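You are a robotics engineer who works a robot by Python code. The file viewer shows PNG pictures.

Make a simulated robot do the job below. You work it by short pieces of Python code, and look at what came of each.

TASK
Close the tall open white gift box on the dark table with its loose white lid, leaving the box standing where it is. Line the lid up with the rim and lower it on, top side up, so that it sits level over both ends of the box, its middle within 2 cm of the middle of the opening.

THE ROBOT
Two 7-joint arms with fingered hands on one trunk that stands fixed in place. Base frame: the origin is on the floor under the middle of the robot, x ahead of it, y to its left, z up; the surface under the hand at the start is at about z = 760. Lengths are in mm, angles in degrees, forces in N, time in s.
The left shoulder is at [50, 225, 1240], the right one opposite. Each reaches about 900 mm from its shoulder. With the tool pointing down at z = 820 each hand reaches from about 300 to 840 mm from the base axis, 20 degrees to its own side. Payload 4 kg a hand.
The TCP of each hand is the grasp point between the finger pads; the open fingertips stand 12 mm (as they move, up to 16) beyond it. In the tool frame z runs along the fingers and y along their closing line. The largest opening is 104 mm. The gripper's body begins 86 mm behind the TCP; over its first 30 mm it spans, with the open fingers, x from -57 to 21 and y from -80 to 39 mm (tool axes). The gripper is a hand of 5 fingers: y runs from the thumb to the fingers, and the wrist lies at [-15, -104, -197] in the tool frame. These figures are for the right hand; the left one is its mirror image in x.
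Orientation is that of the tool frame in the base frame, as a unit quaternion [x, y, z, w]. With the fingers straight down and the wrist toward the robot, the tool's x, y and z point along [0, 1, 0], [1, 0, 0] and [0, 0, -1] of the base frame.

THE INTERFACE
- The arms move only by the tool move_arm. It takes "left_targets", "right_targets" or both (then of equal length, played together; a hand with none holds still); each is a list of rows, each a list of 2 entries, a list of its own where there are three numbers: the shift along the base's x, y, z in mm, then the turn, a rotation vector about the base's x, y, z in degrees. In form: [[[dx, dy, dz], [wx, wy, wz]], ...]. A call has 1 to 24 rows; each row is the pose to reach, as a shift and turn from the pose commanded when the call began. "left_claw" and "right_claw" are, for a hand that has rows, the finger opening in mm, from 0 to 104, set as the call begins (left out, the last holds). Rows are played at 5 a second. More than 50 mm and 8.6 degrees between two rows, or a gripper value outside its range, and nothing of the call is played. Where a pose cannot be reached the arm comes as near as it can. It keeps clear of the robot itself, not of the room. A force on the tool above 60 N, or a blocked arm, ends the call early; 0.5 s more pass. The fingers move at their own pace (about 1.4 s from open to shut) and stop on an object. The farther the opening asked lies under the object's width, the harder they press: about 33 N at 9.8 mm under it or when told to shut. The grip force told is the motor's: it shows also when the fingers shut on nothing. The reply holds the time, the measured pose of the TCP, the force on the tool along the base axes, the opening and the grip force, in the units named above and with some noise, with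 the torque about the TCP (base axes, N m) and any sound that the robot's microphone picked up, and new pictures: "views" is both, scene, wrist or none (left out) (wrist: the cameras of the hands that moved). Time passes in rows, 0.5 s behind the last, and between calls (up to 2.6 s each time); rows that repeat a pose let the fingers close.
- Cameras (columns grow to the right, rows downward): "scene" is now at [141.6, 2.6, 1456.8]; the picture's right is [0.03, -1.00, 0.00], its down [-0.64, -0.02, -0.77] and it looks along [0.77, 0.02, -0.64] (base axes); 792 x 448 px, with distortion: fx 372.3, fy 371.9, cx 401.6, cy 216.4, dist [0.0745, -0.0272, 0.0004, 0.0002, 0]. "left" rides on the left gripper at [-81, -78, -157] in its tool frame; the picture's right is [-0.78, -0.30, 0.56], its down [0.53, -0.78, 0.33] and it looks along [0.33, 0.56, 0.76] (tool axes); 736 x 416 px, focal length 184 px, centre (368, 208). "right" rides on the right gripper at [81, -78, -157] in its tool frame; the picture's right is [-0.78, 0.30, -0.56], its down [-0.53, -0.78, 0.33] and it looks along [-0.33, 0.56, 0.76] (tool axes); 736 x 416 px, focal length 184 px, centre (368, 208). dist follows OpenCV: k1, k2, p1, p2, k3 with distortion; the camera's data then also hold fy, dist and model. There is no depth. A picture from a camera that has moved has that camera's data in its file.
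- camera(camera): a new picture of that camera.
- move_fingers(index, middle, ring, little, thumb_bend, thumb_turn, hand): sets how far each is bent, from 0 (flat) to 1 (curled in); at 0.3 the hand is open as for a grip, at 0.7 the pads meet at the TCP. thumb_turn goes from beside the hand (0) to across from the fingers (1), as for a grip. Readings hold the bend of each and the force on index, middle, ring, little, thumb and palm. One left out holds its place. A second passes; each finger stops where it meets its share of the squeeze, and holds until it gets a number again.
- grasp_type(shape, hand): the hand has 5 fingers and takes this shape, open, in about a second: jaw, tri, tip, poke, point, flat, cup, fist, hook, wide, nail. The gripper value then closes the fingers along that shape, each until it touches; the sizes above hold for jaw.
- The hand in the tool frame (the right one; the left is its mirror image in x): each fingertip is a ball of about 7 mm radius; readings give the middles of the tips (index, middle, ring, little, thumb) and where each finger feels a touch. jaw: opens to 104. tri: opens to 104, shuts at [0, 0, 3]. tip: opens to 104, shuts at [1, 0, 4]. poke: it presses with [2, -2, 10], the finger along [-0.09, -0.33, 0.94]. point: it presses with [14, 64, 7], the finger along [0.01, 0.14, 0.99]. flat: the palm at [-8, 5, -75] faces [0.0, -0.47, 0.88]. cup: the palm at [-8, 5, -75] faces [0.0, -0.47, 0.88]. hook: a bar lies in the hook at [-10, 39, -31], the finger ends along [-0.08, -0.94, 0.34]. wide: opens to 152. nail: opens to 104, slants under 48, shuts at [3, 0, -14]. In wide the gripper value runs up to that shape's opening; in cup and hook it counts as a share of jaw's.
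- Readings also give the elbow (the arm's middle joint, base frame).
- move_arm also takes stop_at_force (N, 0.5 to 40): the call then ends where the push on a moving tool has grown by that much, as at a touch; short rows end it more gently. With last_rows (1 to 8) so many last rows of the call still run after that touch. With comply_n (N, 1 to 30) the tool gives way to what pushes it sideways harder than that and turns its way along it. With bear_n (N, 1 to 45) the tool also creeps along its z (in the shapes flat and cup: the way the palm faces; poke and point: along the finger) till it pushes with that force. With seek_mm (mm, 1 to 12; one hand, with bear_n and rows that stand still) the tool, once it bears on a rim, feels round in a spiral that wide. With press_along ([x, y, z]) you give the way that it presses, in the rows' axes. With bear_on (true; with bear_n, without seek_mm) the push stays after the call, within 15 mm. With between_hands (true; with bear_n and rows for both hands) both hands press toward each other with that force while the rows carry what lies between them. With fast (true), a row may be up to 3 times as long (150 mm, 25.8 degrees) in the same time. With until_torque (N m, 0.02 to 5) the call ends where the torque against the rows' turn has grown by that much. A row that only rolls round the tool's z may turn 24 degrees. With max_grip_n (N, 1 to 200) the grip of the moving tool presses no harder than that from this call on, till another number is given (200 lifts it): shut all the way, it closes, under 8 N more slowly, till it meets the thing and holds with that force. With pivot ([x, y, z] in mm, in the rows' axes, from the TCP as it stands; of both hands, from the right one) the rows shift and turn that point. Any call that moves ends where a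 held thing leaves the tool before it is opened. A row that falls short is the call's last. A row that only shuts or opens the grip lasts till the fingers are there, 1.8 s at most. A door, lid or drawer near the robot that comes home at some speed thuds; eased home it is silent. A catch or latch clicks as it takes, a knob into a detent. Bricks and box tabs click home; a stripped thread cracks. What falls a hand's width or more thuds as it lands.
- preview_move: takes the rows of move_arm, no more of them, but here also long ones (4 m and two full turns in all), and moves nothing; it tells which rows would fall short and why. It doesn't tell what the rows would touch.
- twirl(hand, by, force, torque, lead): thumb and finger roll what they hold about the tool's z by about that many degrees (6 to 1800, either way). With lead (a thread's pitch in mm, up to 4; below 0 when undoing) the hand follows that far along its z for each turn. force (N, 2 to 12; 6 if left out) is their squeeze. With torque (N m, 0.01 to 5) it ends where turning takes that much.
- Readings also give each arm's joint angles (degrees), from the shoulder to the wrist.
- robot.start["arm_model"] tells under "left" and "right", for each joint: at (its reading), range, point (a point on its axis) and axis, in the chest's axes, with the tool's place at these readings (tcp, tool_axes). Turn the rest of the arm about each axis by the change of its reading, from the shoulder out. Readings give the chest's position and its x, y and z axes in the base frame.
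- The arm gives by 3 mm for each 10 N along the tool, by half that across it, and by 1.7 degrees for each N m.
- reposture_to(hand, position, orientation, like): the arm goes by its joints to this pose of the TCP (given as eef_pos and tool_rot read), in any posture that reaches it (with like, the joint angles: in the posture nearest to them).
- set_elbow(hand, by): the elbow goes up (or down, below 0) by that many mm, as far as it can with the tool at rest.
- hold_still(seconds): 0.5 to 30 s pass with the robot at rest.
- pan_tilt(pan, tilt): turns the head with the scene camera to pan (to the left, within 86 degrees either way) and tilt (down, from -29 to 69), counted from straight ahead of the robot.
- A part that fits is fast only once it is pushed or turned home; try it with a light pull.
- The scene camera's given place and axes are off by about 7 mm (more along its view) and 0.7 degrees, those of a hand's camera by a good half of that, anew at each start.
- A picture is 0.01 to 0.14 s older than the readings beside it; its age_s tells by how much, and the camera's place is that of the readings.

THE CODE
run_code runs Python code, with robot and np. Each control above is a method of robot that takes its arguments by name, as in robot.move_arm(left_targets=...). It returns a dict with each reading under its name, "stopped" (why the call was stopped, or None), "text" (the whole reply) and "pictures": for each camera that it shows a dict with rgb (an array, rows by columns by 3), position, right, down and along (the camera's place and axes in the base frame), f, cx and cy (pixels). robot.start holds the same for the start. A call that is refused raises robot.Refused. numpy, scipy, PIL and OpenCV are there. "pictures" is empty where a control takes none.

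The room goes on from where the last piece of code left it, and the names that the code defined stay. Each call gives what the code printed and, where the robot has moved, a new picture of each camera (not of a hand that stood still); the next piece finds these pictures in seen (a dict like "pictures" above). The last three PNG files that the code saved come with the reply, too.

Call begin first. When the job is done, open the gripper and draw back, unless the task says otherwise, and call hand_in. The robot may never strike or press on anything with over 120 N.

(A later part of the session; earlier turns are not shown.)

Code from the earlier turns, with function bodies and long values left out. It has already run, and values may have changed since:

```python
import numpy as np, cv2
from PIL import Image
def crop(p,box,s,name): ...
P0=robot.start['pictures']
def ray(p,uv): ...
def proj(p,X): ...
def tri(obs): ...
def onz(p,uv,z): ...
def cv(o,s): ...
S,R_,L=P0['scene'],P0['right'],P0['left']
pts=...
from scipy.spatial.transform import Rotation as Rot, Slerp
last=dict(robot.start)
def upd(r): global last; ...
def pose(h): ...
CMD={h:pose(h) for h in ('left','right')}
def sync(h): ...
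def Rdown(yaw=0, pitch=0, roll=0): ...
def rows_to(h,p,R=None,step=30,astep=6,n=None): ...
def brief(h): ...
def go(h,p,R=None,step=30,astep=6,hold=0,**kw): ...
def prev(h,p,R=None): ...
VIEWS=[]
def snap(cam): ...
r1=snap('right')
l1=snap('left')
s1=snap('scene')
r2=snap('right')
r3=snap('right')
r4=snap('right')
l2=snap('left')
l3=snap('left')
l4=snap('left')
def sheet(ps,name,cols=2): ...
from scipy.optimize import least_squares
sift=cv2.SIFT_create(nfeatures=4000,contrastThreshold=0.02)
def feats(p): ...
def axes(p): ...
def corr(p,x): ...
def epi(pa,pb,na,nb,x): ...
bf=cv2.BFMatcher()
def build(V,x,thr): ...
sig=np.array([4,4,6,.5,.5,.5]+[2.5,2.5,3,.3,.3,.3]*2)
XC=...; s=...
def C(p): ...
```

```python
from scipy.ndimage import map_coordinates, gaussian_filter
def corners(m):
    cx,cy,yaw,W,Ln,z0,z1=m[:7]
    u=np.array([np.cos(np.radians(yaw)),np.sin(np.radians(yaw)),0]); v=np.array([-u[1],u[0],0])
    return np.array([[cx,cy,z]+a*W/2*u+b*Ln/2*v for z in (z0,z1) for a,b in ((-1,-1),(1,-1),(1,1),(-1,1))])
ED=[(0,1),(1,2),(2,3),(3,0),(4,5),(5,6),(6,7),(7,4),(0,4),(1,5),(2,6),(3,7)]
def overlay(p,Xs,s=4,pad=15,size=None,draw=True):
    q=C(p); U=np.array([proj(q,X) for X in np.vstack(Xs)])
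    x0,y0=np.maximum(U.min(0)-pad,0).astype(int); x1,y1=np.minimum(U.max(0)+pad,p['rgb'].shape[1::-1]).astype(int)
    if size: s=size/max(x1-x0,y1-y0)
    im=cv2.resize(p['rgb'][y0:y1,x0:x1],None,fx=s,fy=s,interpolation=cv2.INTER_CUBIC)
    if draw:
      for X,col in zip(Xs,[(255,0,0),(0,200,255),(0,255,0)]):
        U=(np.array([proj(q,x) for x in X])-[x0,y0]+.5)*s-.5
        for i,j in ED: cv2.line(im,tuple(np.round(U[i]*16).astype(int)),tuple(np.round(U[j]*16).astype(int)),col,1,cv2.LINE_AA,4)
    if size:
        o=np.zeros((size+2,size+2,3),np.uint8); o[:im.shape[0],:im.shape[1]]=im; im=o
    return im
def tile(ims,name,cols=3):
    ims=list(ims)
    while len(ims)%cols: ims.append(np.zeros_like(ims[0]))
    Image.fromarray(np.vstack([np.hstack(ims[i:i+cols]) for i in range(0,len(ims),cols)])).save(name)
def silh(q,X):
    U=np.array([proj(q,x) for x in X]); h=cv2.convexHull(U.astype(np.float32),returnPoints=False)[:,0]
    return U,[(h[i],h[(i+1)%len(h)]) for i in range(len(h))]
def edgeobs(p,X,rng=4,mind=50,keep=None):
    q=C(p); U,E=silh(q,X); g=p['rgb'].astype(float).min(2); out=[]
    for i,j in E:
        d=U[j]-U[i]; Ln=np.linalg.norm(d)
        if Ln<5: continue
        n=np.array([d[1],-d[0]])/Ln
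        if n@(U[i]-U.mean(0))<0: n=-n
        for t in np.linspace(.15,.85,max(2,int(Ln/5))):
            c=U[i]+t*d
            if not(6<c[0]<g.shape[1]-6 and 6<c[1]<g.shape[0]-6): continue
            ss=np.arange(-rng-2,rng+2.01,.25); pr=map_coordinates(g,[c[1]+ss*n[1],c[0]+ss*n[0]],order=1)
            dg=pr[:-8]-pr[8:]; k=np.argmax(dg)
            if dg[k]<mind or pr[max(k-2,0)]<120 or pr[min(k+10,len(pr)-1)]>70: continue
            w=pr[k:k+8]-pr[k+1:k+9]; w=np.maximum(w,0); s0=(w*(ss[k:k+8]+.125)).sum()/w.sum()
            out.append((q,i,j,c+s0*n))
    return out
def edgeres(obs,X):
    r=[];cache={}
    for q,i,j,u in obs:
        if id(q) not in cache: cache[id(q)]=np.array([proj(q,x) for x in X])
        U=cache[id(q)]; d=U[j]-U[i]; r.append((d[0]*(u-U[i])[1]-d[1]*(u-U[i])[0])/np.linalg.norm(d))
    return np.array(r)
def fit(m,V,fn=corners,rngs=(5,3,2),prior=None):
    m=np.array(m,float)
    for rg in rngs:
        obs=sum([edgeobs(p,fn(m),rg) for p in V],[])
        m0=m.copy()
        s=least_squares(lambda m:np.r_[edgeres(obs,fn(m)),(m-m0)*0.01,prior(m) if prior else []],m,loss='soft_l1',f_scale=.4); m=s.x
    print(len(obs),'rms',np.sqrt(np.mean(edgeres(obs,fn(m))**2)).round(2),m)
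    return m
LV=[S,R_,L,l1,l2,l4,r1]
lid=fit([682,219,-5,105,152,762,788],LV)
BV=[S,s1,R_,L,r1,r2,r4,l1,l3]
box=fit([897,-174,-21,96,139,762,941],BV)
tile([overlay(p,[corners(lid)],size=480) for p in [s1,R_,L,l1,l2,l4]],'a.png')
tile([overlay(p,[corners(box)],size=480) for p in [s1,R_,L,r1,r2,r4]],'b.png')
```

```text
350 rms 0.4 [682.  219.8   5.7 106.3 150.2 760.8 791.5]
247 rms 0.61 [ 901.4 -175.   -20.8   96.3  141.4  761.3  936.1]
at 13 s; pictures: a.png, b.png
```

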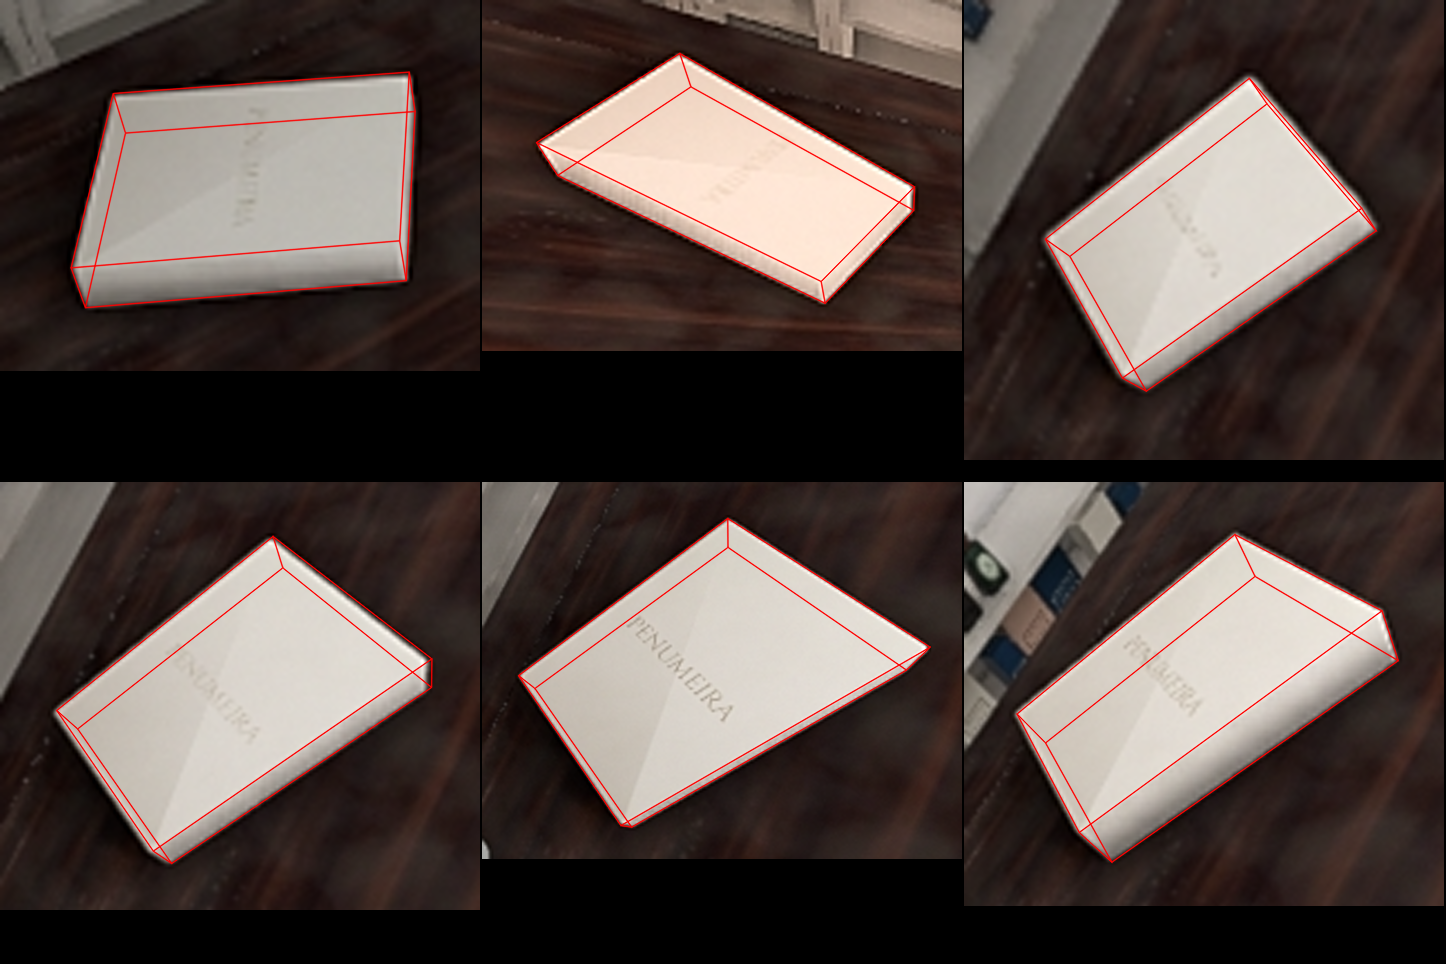

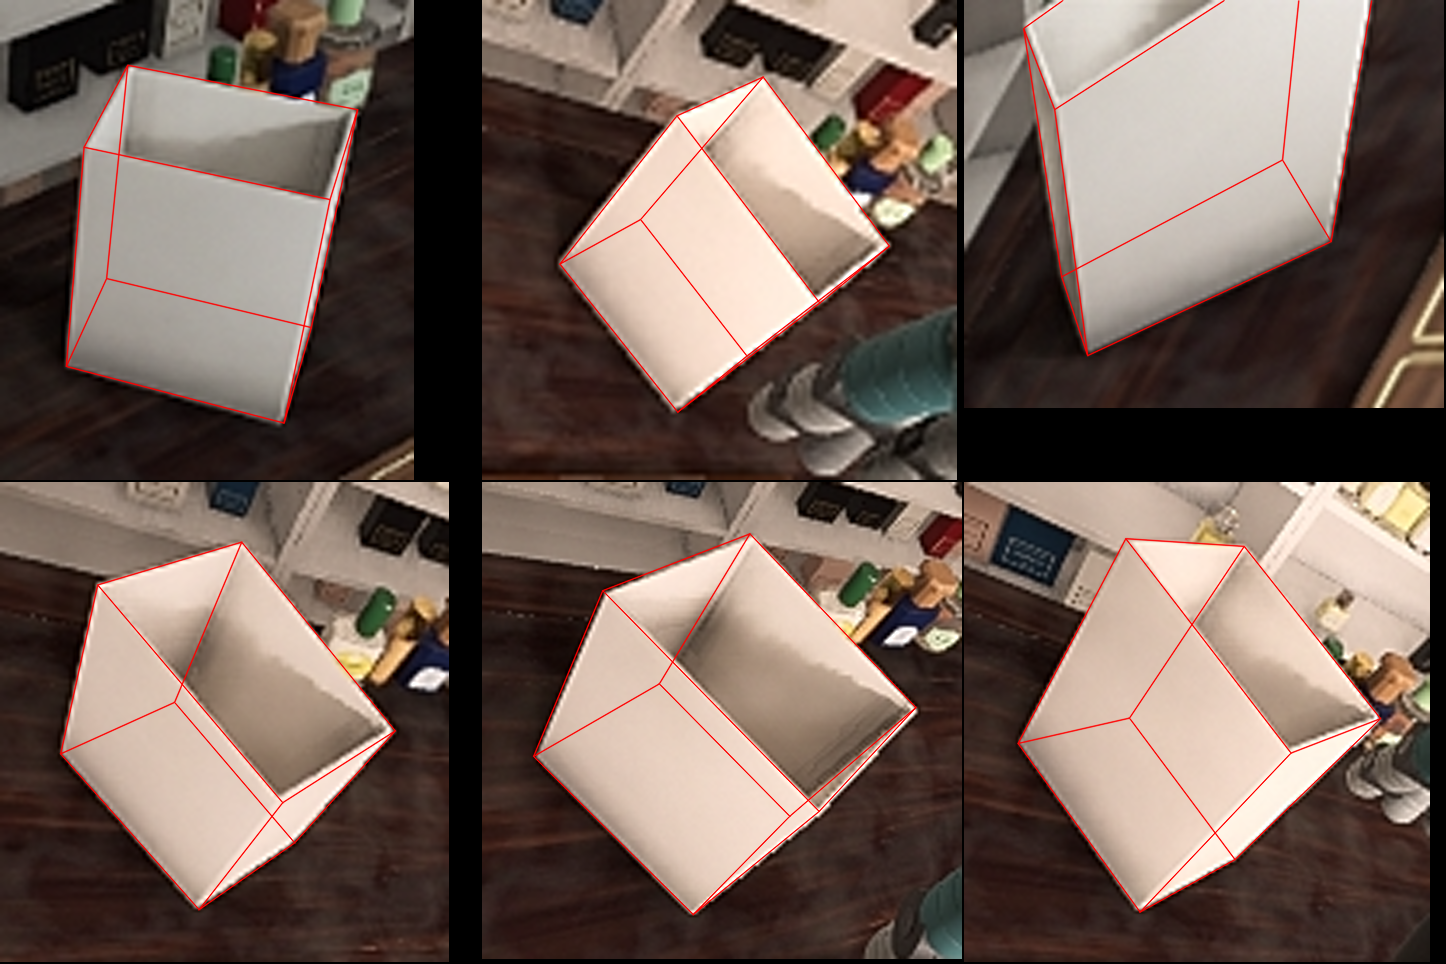

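```python
go('right',(600,-150,1050),Rdown(0,20),hold=1)
FD={}
for bnd in (0,.1,.2,.3,.4,.5,.6,.7,.85):
    r=upd(robot.move_fingers(index=bnd,middle=bnd,ring=bnd,little=bnd,thumb_bend=0,thumb_turn=1,hand='right'))
    FD[bnd]=r['right_fingertips']; print(bnd,r['right_bend'],r['right_fingertips'])
TD={}
for tt in (1,.75,.5,.25,0):
    for bnd in (0,.15,.3,.5,.7,1):
        r=upd(robot.move_fingers(index=0,middle=0,ring=0,little=0,thumb_bend=bnd,thumb_turn=tt,hand='right'))
        TD[tt,bnd]=r['right_fingertips'][4]; print(tt,bnd,r['right_bend'][4:],r['right_fingertips'][4])
r=upd(robot.grasp_type(shape='wide',hand='right')); print(r['text'])
```

```text
0 [0.15, 0.03, 0.0, 0.06, 0.04, 0.97] [[9.6, 77.6, -6.5], [-11.3, 102.3, -16.2], [-32.7, 98.7, -24.2], [-52.3, 72.9, -30.8], [2.3, -78.1, -7.0]]
0.1 [0.1, 0.1, 0.1, 0.1, 0.05, 0.97] [[10.5, 83.9, -12.1], [-10.2, 92.1, -6.7], [-31.8, 87.1, -13.7], [-50.2, 70.0, -28.5], [2.3, -78.1, -7.0]]
0.2 [0.2, 0.2, 0.2, 0.23, 0.0, 0.97] [[8.1, 73.3, -3.5], [-11.0, 76.0, 0.0], [-29.2, 74.0, -5.6], [-46.2, 61.7, -21.5], [2.3, -78.1, -7.0]]
0.3 [0.3, 0.3, 0.3, 0.31, 0.0, 0.98] [[6.1, 59.4, 2.4], [-11.0, 58.9, 4.3], [-27.0, 60.0, 0.6], [-42.5, 55.9, -19.2], [2.3, -78.1, -7.0]]
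0.4 [0.4, 0.4, 0.4, 0.4, 0.0, 0.96] [[5.9, 46.4, 4.2], [-10.7, 46.1, 4.0], [-27.1, 46.9, 0.2], [-43.0, 47.5, -14.4], [2.3, -78.1, -7.0]]
0.5 [0.5, 0.5, 0.5, 0.42, 0.0, 0.98] [[5.7, 31.9, 4.3], [-11.3, 33.0, 3.8], [-27.7, 33.8, -0.4], [-45.0, 45.7, -13.5], [2.3, -78.1, -7.0]]
0.6 [0.6, 0.6, 0.6, 0.59, 0.0, 0.98] [[6.3, 20.5, 4.1], [-10.7, 20.0, 3.4], [-27.1, 21.1, 0.2], [-43.0, 23.9, -11.5], [2.3, -78.1, -7.0]]
0.7 [0.69, 0.7, 0.7, 0.7, 0.0, 0.98] [[5.7, 7.6, 3.9], [-10.2, 6.8, 4.7], [-27.4, 7.6, 0.2], [-43.0, 8.9, -12.2], [2.3, -78.1, -7.0]]
0.85 [0.78, 0.82, 0.82, 0.81, 0.0, 0.97] [[4.7, -9.5, -9.5], [-9.0, -12.7, -21.5], [-23.3, -15.6, -24.2], [-35.2, -10.9, -28.7], [2.3, -78.1, -7.0]]
1 0 [0.0, 0.98] [2.3, -78.1, -7.0]
1 0.15 [0.22, 0.96] [0.5, -71.4, -2.7]
1 0.3 [0.3, 0.98] [0.1, -60.3, 1.6]
1 0.5 [0.32, 1.0] [-1.6, -45.4, 4.6]
1 0.7 [0.2, 1.0] [-1.1, -15.6, 4.9]
1 1 [0.32, 1.0] [2.7, 8.7, -0.7]
0.75 0 [0.16, 0.75] [40.1, -71.8, -10.5]
0.75 0.15 [0.23, 0.77] [37.4, -73.2, -10.6]
0.75 0.3 [0.31, 0.74] [37.4, -61.7, -3.9]
0.75 0.5 [0.32, 0.84] [36.8, -48.1, -0.8]
0.75 0.7 [0.8, 0.63] [31.4, -12.3, 1.4]
0.75 1 [1.0, 0.22] [29.5, 35.7, -38.6]
0.5 0 [0.04, 0.4] [78.2, -70.1, -35.6]
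0.5 0.15 [0.24, 0.48] [72.4, -66.5, -26.2]
0.5 0.3 [0.32, 0.51] [72.4, -55.8, -21.9]
0.5 0.5 [0.21, 0.5] [70.1, -47.7, -18.4]
0.5 0.7 [0.09, 0.47] [63.1, -16.2, -10.3]
0.5 1 [0.99, 0.25] [36.1, 33.3, -33.3]
0.25 0 [0.16, 0.25] [96.9, -50.9, -51.9]
0.25 0.15 [0.11, 0.25] [96.9, -56.3, -53.5]
0.25 0.3 [0.34, 0.24] [96.2, -43.6, -48.3]
0.25 0.5 [0.44, 0.24] [88.4, -20.7, -41.7]
0.25 0.7 [0.75, 0.25] [80.2, 3.2, -33.9]
0.25 1 [1.0, 0.14] [36.7, 40.2, -45.0]
0 0 [0.22, 0.0] [107.4, -38.5, -86.6]
0 0.15 [0.23, 0.0] [107.4, -38.5, -86.6]
0 0.3 [0.28, 0.01] [108.7, -29.2, -79.3]
0 0.5 [0.4, 0.1] [101.2, -5.4, -72.9]
0 0.7 [0.77, 0.14] [91.4, 15.9, -62.9]
0 1 [1.0, 0.06] [38.8, 42.3, -49.5]
time: 58.6
left_eef_pos: [559.6, 299.1, 859.8]
left_tool_rot: [0.7, 0.702, 0.092, 0.09]
left_ft_force: [-0.3, 0.6, 0.3]
left_ft_torque: [0.0, 0.01, 0.02]
left_finger_gap: 103.6
left_gripper_force: 0.1
left_shape: jaw
left_bend: [0.3, 0.3, 0.3, 0.3, 0.3, 0.97]
left_finger forces: [0.0, 0.0, 0.0, 0.1, 0.1, 0.0]
left_fingertips: [[-5.8, 57.8, 2.9], [11.4, 59.3, 4.4], [27.6, 60.4, -0.4], [43.2, 57.1, -18.6], [0.3, -58.5, 2.5]]
left_joint angles: [24.8, 57.4, -46.0, 109.1, 14.8, -49.5, 57.8]
left_elbow: [146.2, 511.1, 1063.7]
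right_eef_pos: [599.1, -150.2, 1049.5]
right_tool_rot: [0.694, 0.699, 0.124, 0.12]
right_ft_force: [-0.5, 0.9, -0.8]
right_ft_torque: [0.02, 0.0, 0.0]
right_finger_gap: 126.7
right_gripper_force: 0.0
right_shape: wide
right_bend: [0.14, 0.16, 0.12, 0.0, 0.01, 0.79]
right_finger forces: [0.0, 0.0, 0.0, 0.1, 0.1, 0.0]
right_fingertips: [[5.7, 83.5, -12.9], [-10.1, 83.4, -11.8], [-28.4, 85.1, -16.6], [-47.1, 77.6, -38.2], [9.7, -76.7, -9.2]]
right_joint angles: [74.6, 46.7, -78.8, 116.7, 26.8, -74.6, 73.9]
right_elbow: [293.1, -464.5, 1175.9]
chest position: [-0.8, -0.9, 1239.9]
chest axes: [[1.0, 0.0, 0.0], [0.0, 1.0, 0.0], [0.0, 0.0, 1.0]]
head pan, tilt: [1.6, 39.5]
at 59 s; pictures: scene, right
```

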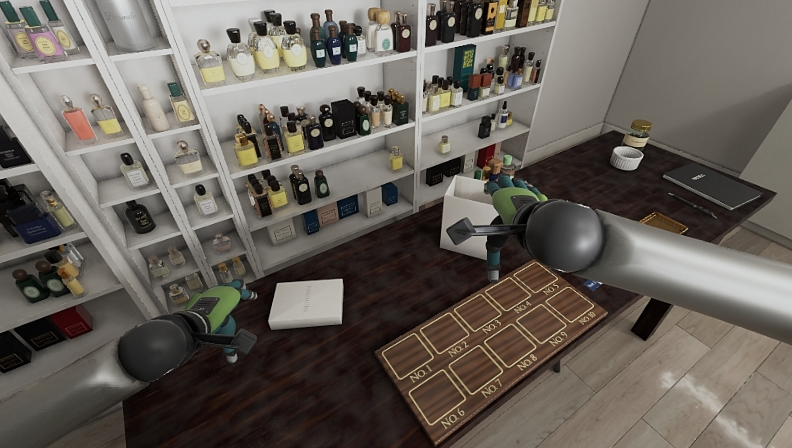

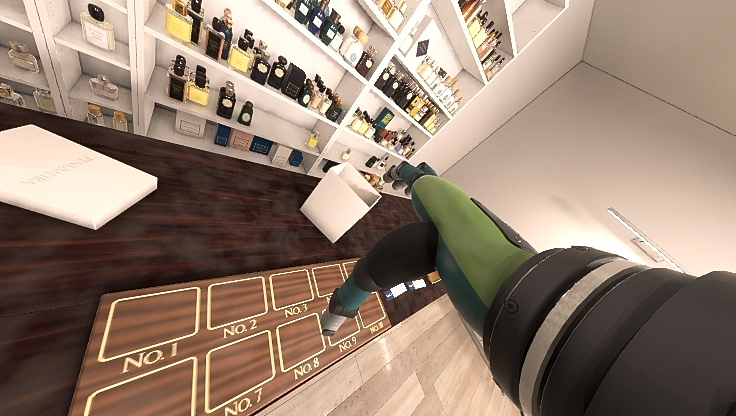

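```python
def Rax(x=None,y=None,z=None):
    n=lambda v:np.array(v,float)/np.linalg.norm(v)
    if x is None: y=n(y); x=n(np.cross(y,z)); z=np.cross(x,y)
    else: x=n(x); z=n(np.cross(x,y)); y=np.cross(z,x)
    return Rot.from_matrix(np.array([x,y,z]).T)
Rs=Rax(x=(-0.77,0,0.64),y=(0.45,0.7,0.54))
print(Rs.as_matrix().T.round(2).tolist())
prev('right',(420,20,1130),Rs)
```

```text
[[-0.77, 0.0, 0.64], [0.45, 0.71, 0.54], [-0.45, 0.71, -0.54]]
every row is in reach
right fingertips at the last pose, as now bent (base frame): [[459.0, 68.0, 1186.0], [472.0, 70.0, 1176.0], [487.0, 67.0, 1166.0], [507.0, 47.0, 1163.0], [386.0, -46.0, 1093.0]]
at 59 s; pictures: scene, right
```

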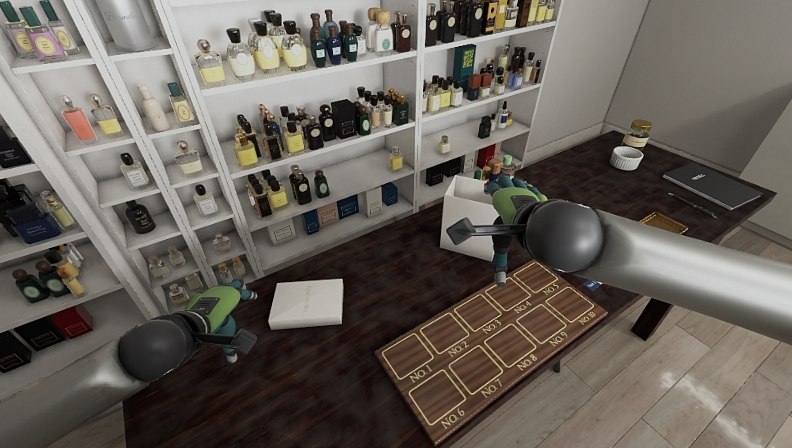

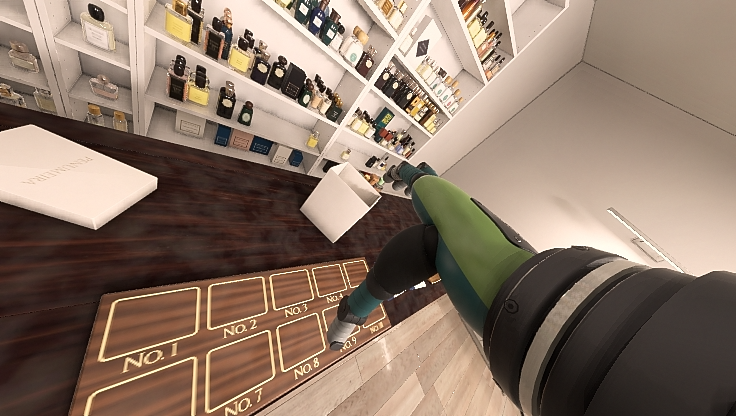

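```python
go('right',(430,10,1200),Rs,hold=2); brief('right')
def sideview(p,h='right',s=3):
    # rectify onto tool plane x=0: y to the right, z down
    q=C(p); t,R=pose(h)
    ys=np.arange(-130,130,1/s*1.5); zs=np.arange(-150,50,1/s*1.5)
    Y,Z=np.meshgrid(ys,zs); X=t+R.apply(np.c_[np.zeros(Y.size),Y.ravel(),Z.ravel()])
    d=(X-q['position'])@axes(q); K=np.array([[q['f'],0,q['cx']],[0,q.get('fy',q['f']),q['cy']],[0,0,1]])
    U=cv2.projectPoints(d,np.zeros(3),np.zeros(3),K,np.array(q.get('dist',np.zeros(5))))[0][:,0].astype(np.float32)
    im=cv2.remap(p['rgb'],U[:,0].reshape(Y.shape),U[:,1].reshape(Y.shape),cv2.INTER_CUBIC)
    k=s/1.5
    for y in range(-120,130,20): cv2.line(im,(int((y+130)*k),0),(int((y+130)*k),8),(255,0,0)); cv2.putText(im,str(y),(int((y+130)*k)-12,20),0,.35,(255,0,0))
    for z in range(-140,50,20): cv2.line(im,(0,int((z+150)*k)),(8,int((z+150)*k)),(255,0,0)); cv2.putText(im,str(z),(9,int((z+150)*k)+4),0,.35,(255,0,0))
    for f in last[h+'_fingertips']:
        cv2.circle(im,(int((f[1]+130)*k),int((f[2]+150)*k)),int(7*k),(255,255,0))
    return im
def claw(h,g,n=8,**kw):
    return upd(robot.move_arm(**{h+'_targets':[[[0,0,0],[0,0,0]]]*n,h+'_claw':g},**kw))
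ims=[]
for g in (152,128,104):
    claw('right',g); print(g,last['right_finger_gap'],last['right_fingertips']); ims.append(sideview(robot.camera(camera='scene')['pictures']['scene']))
for fb,tb in ((.3,.3),(.2,.5),(.1,.6)):
    for i in range(2): upd(robot.move_fingers(index=fb,middle=fb,ring=fb,little=fb,thumb_bend=tb,thumb_turn=1,hand='right'))
    print(fb,tb,last['right_finger_gap'],last['right_fingertips']); ims.append(sideview(robot.camera(camera='scene')['pictures']['scene']))
tile(ims,'a.png')
```

```text
right t 62.6 pos [429.9, 9.0, 1199.6] rot [0.13, 0.868, 0.361, -0.315] F [0.2, 0.1, 0.4] T [0.01, 0.0, 0.0] gap 150.8 grip 0.0 ff [0.0, 0.0, 0.0, 0.0, 0.0, 0.0] stopped None
152 150.8 [[5.7, 83.5, -12.9], [-10.9, 83.8, -13.1], [-28.4, 85.1, -16.6], [-46.6, 78.1, -38.0], [-0.2, -83.9, -14.7]]
Traceback (most recent call last):
  File "code9", line 21, in <module>
    claw('right',g); print(g,last['right_finger_gap'],last['right_fingertips']); ims.append(sideview(robot.camera(camera='scene')['pictures']['scene']))
                                                                                            ~~~~~~~~^^^^^^^^^^^^^^^^^^^^^^^^^^^^^^^^^^^^^^^^^^^^^^^^^^^
  File "code9", line 5, in sideview
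    q=C(p); t,R=pose(h)
  File "code5", line 50, in C
    o,A=corr(p,XC); q=dict(p); q.update(position=o,right=A[:,0],down=A[:,1],along=A[:,2]); return q
        ~~~~^^^^^^
  File "code5", line 18, in corr
    i={'scene':0,'left':6,'right':12}[p['cam']]
                                      ~^^^^^^^
KeyError: 'cam'
at 64 s; pictures: scene, right
```

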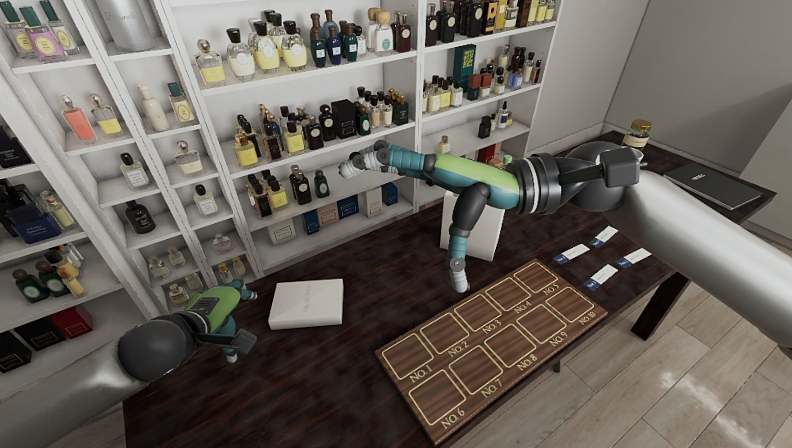

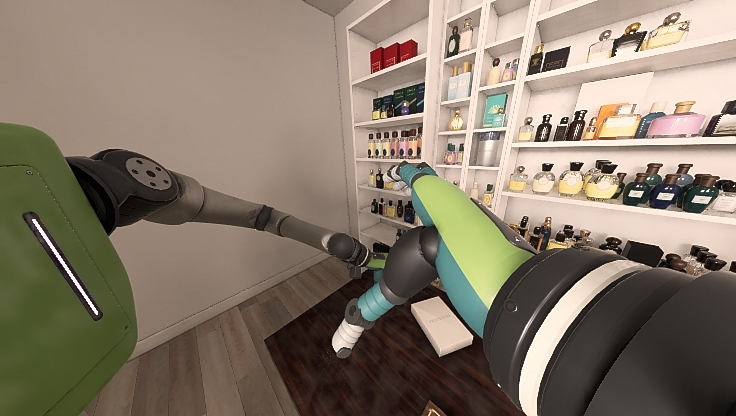

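```python
def pic(cam):
    p=robot.camera(camera=cam)['pictures'][cam]; p['cam']=cam; return p
ims=[]
for g in (152,128,104):
    claw('right',g); print(g,last['right_finger_gap'],last['right_fingertips']); ims.append(sideview(pic('scene')))
for fb,tb in ((.3,.3),(.2,.5),(.1,.6)):
    for i in range(2): upd(robot.move_fingers(index=fb,middle=fb,ring=fb,little=fb,thumb_bend=tb,thumb_turn=1,hand='right'))
    print(fb,tb,last['right_finger_gap'],last['right_fingertips']); ims.append(sideview(pic('scene')))
tile(ims,'a.png')
```

```text
152 150.8 [[5.7, 83.5, -12.9], [-10.9, 83.8, -13.1], [-28.4, 85.1, -16.6], [-46.6, 78.1, -38.0], [-0.2, -83.9, -14.7]]
128 127.8 [[6.1, 70.6, -5.0], [-11.5, 70.5, -2.7], [-27.7, 71.7, -6.1], [-43.7, 68.9, -28.1], [-0.2, -70.2, -5.4]]
104 98.7 [[6.1, 58.7, 3.1], [-10.9, 59.3, 4.3], [-27.1, 60.2, -0.1], [-43.4, 55.5, -19.3], [0.1, -58.7, 2.0]]
0.3 0.3 102.9 [[6.1, 58.7, 3.1], [-10.9, 59.3, 4.3], [-27.1, 60.2, -0.1], [-43.4, 55.5, -19.3], [0.1, -58.7, 2.0]]
0.2 0.5 92.4 [[7.7, 72.6, -4.6], [-11.2, 75.9, -0.4], [-28.7, 74.4, -5.4], [-45.8, 63.2, -22.7], [-0.1, -33.6, 2.5]]
0.1 0.6 90.9 [[8.8, 83.5, -11.3], [-10.6, 92.0, -8.2], [-30.6, 86.8, -13.1], [-48.4, 69.0, -28.0], [0.2, -21.3, 2.7]]
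at 76 s; pictures: scene, right, a.png
```

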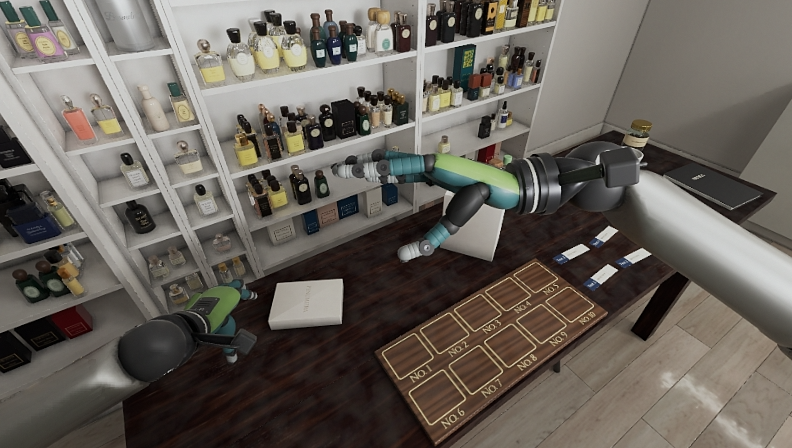

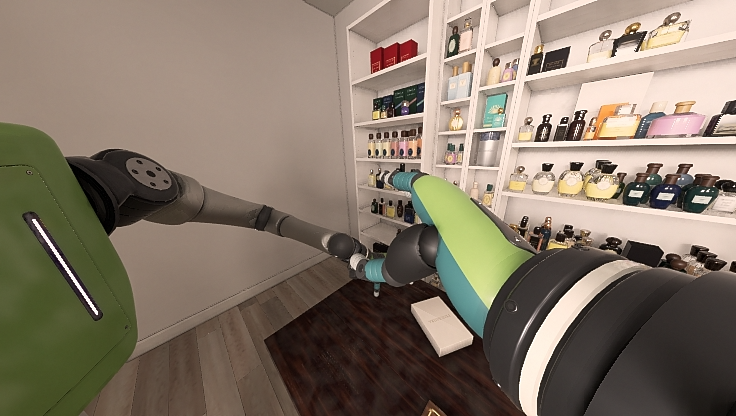

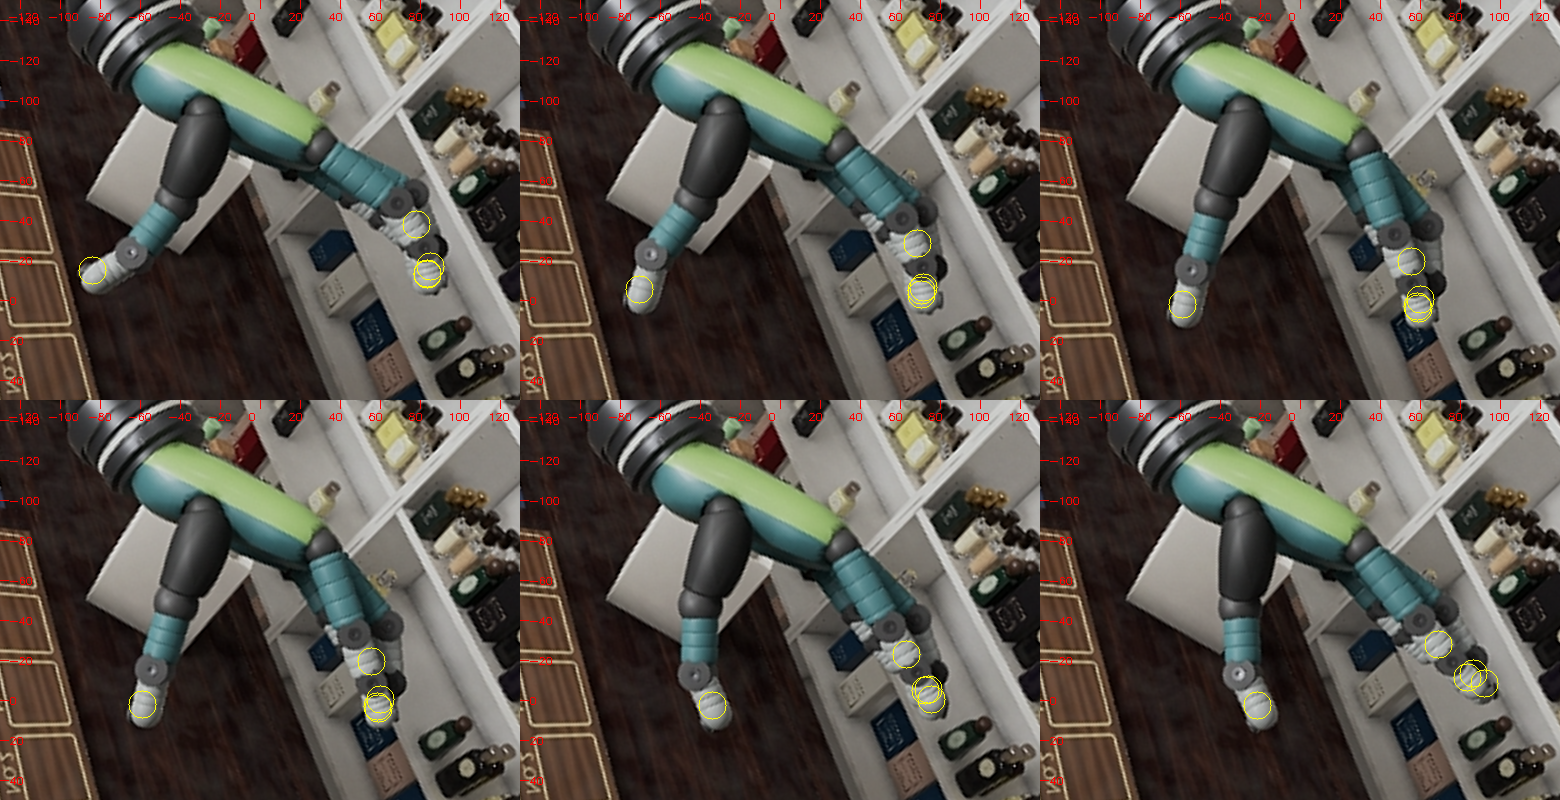

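```python
go('right',(550,-200,1050),Rdown(0,10),hold=1)
upd(robot.grasp_type(shape='wide',hand='right'))
upd(robot.grasp_type(shape='wide',hand='left'))
def uv(yaw): 
    a=np.radians(yaw); return np.array([np.cos(a),np.sin(a),0]),np.array([-np.sin(a),np.cos(a),0])
Z=np.array([0,0,1.])
u,v=uv(lid[2]); gl=np.array([lid[0],lid[1],0])+20*v
go('left',(600,270,880),Rdown(lid[2]),left_claw=140)
go('left',gl+Z*830,Rdown(lid[2]),hold=5,left_claw=140); brief('left'); print(last['left_fingertips'])
l5=pic('left'); s2=pic('scene')
tile([overlay(p,[corners(lid)],size=600,pad=40) for p in [l5,s2]],'a.png',2)
```

```text
left t 84.9 pos [679.4, 239.9, 831.1] rot [0.673, 0.739, 0.001, -0.002] F [0.6, 0.3, -0.3] T [-0.02, -0.02, 0.01] gap 140.5 grip 0.0 ff [0.1, 0.0, 0.0, 0.0, 0.0, 0.0] stopped None
[[-6.1, 75.8, -8.0], [10.4, 76.8, -8.0], [28.2, 77.7, -11.4], [43.7, 71.8, -31.9], [-0.3, -78.2, -9.4]]
at 85 s; pictures: scene, right, left, a.png
```

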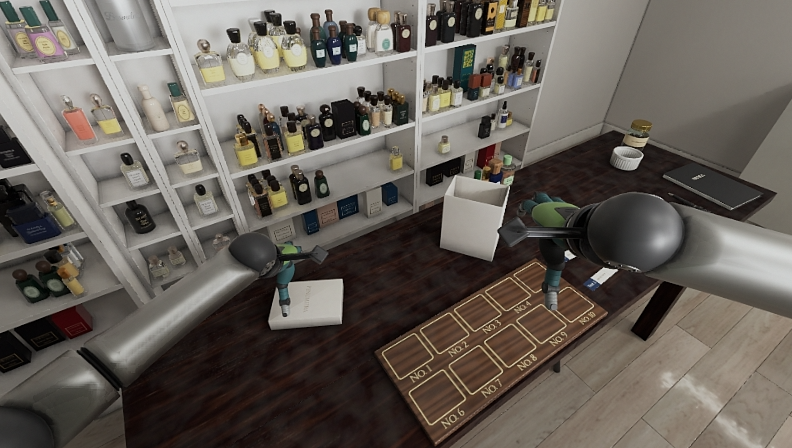

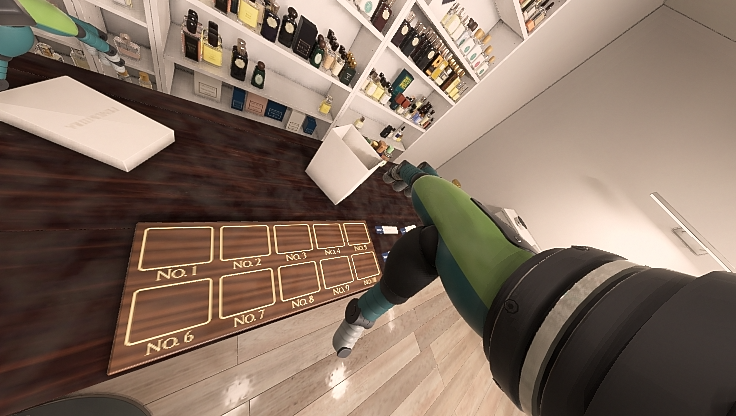

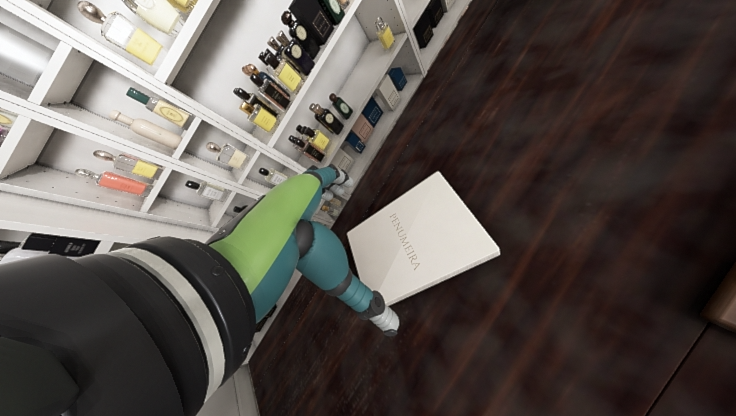

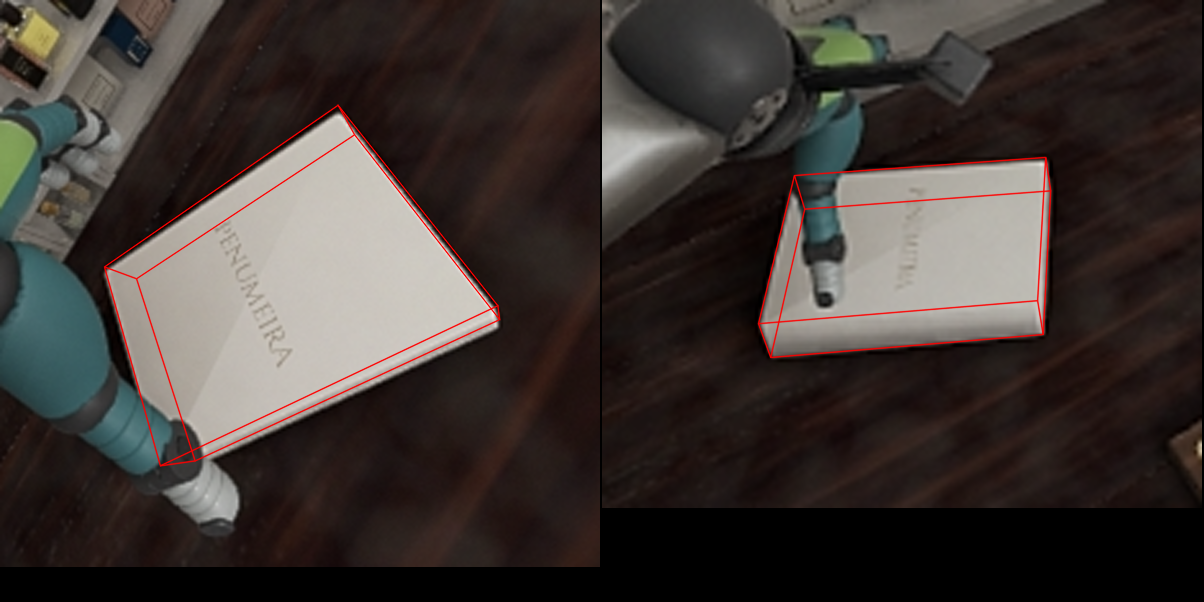

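```python
F0=upd(robot.hold_still(seconds=4)); print('tare',F0['left_ft_force'],F0['left_ft_torque'])
go('left',gl+Z*778-1*u,step=10,hold=2,stop_at_force=6); brief('left')
if not last['stopped']:
    claw('left',90,n=10,max_grip_n=14); brief('left'); print(last['text'])
```

```text
tare [0.3, 0.3, -0.2] [0.0, 0.01, 0.0]
left t 91.5 pos [678.1, 239.0, 778.9] rot [0.673, 0.739, 0.001, -0.002] F [0.2, 0.7, -0.9] T [-0.02, -0.02, 0.02] gap 140.5 grip 0.0 ff [0.1, 0.0, 0.0, 0.1, 0.1, 0.0] stopped None
left t 94.8 pos [678.6, 239.9, 780.4] rot [0.672, 0.74, 0.002, 0.001] F [1.4, 0.2, 2.6] T [-0.05, -0.27, 0.04] gap 106.4 grip 14.2 ff [12.6, 6.4, 2.8, 0.1, 19.3, 0.0] stopped None
time: 94.8
left_eef_pos: [678.6, 239.9, 780.4]
left_tool_rot: [0.672, 0.74, 0.002, 0.001]
left_ft_force: [1.4, 0.2, 2.6]
left_mean force: [-0.34, 0.14, 2.72]
left_ft_torque: [-0.05, -0.27, 0.04]
left_finger_gap: 106.4
left_gripper_force: 14.2
left_shape: wide
left_bend: [0.29, 0.34, 0.34, 0.39, 0.38, 0.96]
left_finger forces: [12.6, 6.4, 2.8, 0.1, 19.3, 0.0]
left_fingertips: [[-5.9, 59.5, 2.7], [10.5, 54.0, 3.8], [27.7, 54.3, -0.6], [42.6, 49.6, -15.6], [-0.9, -60.8, -0.1]]
left_touch: [[-7.0, 50.0, -8.6], [11.1, 50.0, 4.3], [26.8, 49.8, 0.6], -, [-0.5, -55.8, -8.9]]
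left_joint angles: [44.6, 29.7, -54.1, 68.2, 26.7, -53.8, 43.1]
left_elbow: [277.4, 385.5, 1026.5]
right_eef_pos: [550.8, -200.0, 1049.4]
right_tool_rot: [0.704, 0.705, 0.065, 0.061]
right_ft_force: [0.4, 0.3, -0.2]
right_mean force: [-0.03, -0.02, -0.03]
right_ft_torque: [-0.06, -0.02, 0.0]
right_finger_gap: 152.0
right_gripper_force: 0.0
right_shape: wide
right_bend: [0.14, 0.16, 0.13, 0.0, 0.0, 1.0]
right_finger forces: [0.1, 0.0, 0.0, 0.0, 0.0, 0.1]
right_fingertips: [[6.5, 82.5, -14.0], [-11.0, 82.7, -12.4], [-28.3, 83.1, -16.1], [-46.4, 75.9, -36.0], [0.2, -84.2, -15.1]]
right_joint angles: [81.5, 56.8, -82.8, 122.3, 42.4, -73.6, 70.8]
right_elbow: [254.4, -507.0, 1211.6]
left joints allow a turn about the tool's z of: [80.0, -80.0]
chest position: [-1.0, -1.0, 1239.9]
chest axes: [[1.0, 0.0, 0.0002], [0.0, 1.0, 0.0], [-0.0002, 0.0, 1.0]]
head pan, tilt: [1.6, 39.5]
at 95 s; pictures: scene, left
```

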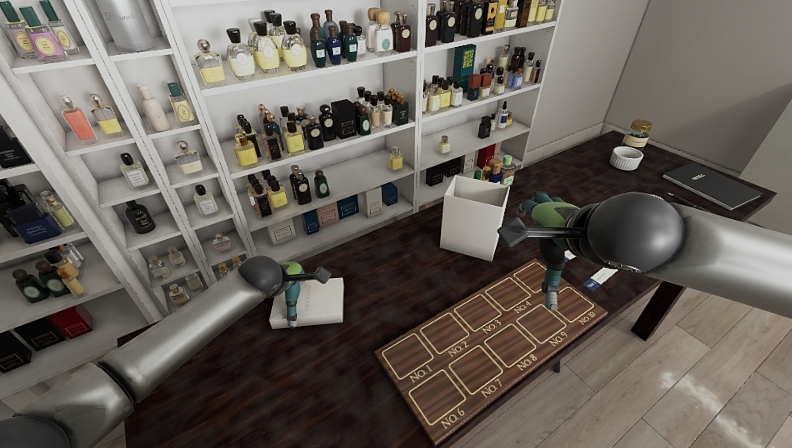

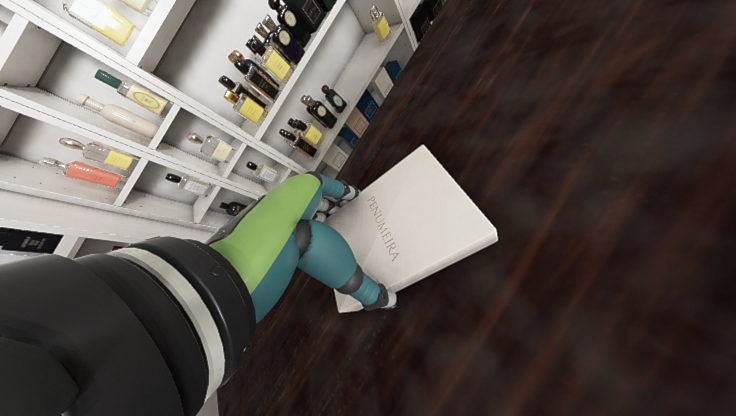

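```python
lg0=pic('left')
go('left',CMD['left'][0]+Z*25,step=5,hold=2); brief('left')
r=upd(robot.hold_still(seconds=6)); print(r['left_mean force'],r['left_ft_torque'],r['left_touch'],r['left_fingertips'])
```

```text
left t 96.4 pos [679.4, 237.8, 802.4] rot [0.673, 0.74, 0.0, -0.001] F [-0.5, -0.4, -0.7] T [0.02, 0.01, 0.0] gap 104.8 grip 14.1 ff [9.4, 6.2, 2.3, 0.1, 17.8, 0.0] stopped None
[0.14, -0.06, -0.29] [-0.03, 0.0, 0.0] [[-7.1, 49.0, -6.7], [11.3, 47.9, 4.1], [27.7, 48.1, 1.0], [42.8, 47.8, -9.4], [-0.9, -57.7, -10.4]] [[-6.3, 57.4, 2.8], [11.0, 52.7, 3.7], [27.8, 53.2, 0.7], [43.2, 50.1, -14.5], [-0.9, -62.4, 0.3]]
at 102 s; pictures: scene, left
```

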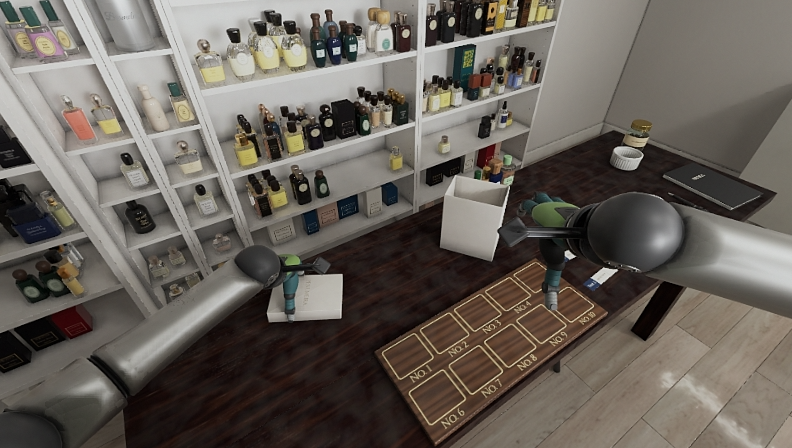

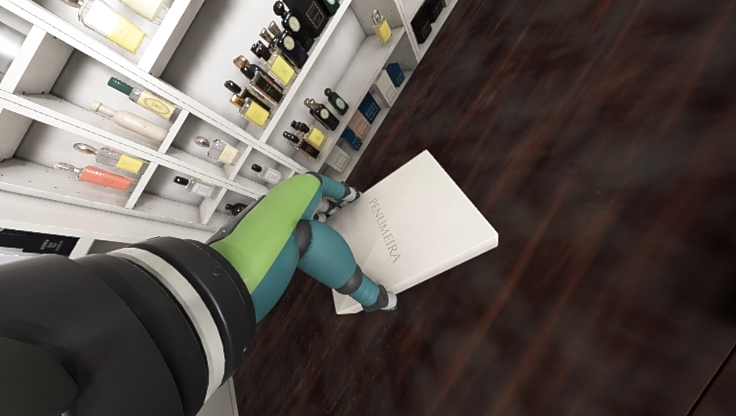

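```python
go('left',(640,220,950),step=20); go('left',(600,130,1100),Rdown(0),step=20,hold=2); brief('left')
prev('right',(600,-120,1030),Rdown(35,65))
go('right',(600,-120,1030),Rdown(35,65),hold=3); brief('right')
ru=pic('right'); print(ru['position'])
```

```text
left t 106.8 pos [599.8, 130.6, 1100.7] rot [0.706, 0.708, 0.002, -0.004] F [-0.1, 0.0, -0.3] T [0.03, 0.01, -0.02] gap 104.5 grip 13.9 ff [9.1, 5.6, 2.4, 0.6, 17.3, 0.0] stopped None
every row is in reach
right fingertips at the last pose, as now bent (base frame): [[615.0, -103.0, 1110.0], [626.0, -116.0, 1110.0], [633.0, -132.0, 1111.0], [626.0, -158.0, 1114.0], [560.0, -149.0, 960.0]]
right t 109.7 pos [600.0, -119.8, 1029.8] rot [0.389, 0.75, 0.474, 0.248] F [0.6, -0.8, 0.6] T [0.01, -0.02, 0.02] gap 152.0 grip 0.1 ff [0.1, 0.1, 0.0, 0.0, 0.0, 0.0] stopped None
[ 409.9 -154.1 1025.7]
at 110 s; pictures: scene, right, left
```

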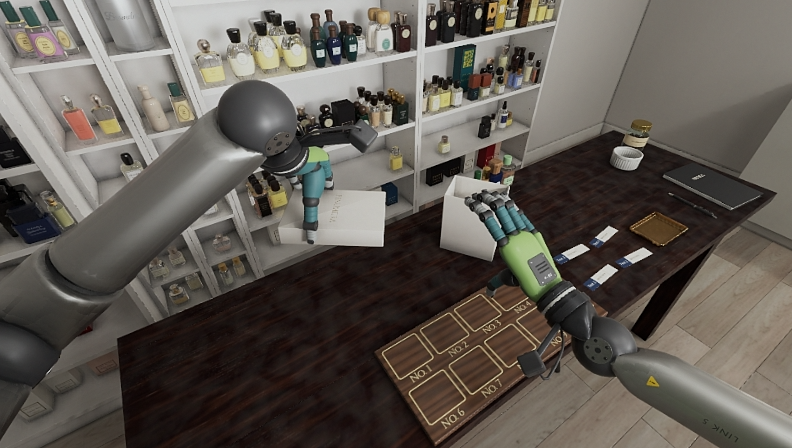

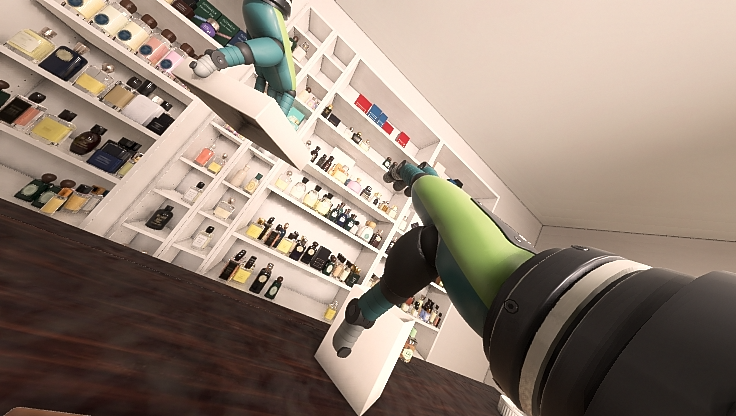

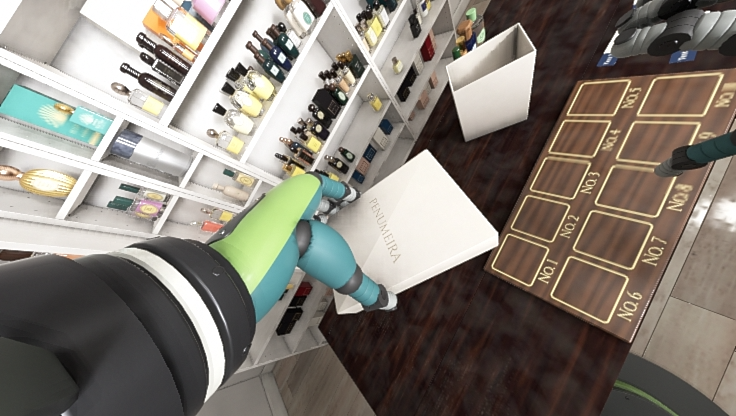

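```python
go('left',(570,80,1150),Rdown(0,0,-40),step=20,astep=4,hold=3); brief('left')
ru=pic('right'); su=pic('scene')
crop(ru,(160,0,380,200),5,'a.png')
```

```text
left t 112.4 pos [569.4, 80.7, 1151.0] rot [0.664, 0.665, -0.242, 0.242] F [0.1, 0.4, -0.3] T [-0.02, 0.03, 0.01] gap 105.2 grip 13.7 ff [9.2, 5.8, 2.4, 0.5, 18.3, 0.1] stopped None
at 112 s; pictures: scene, left, a.png
```

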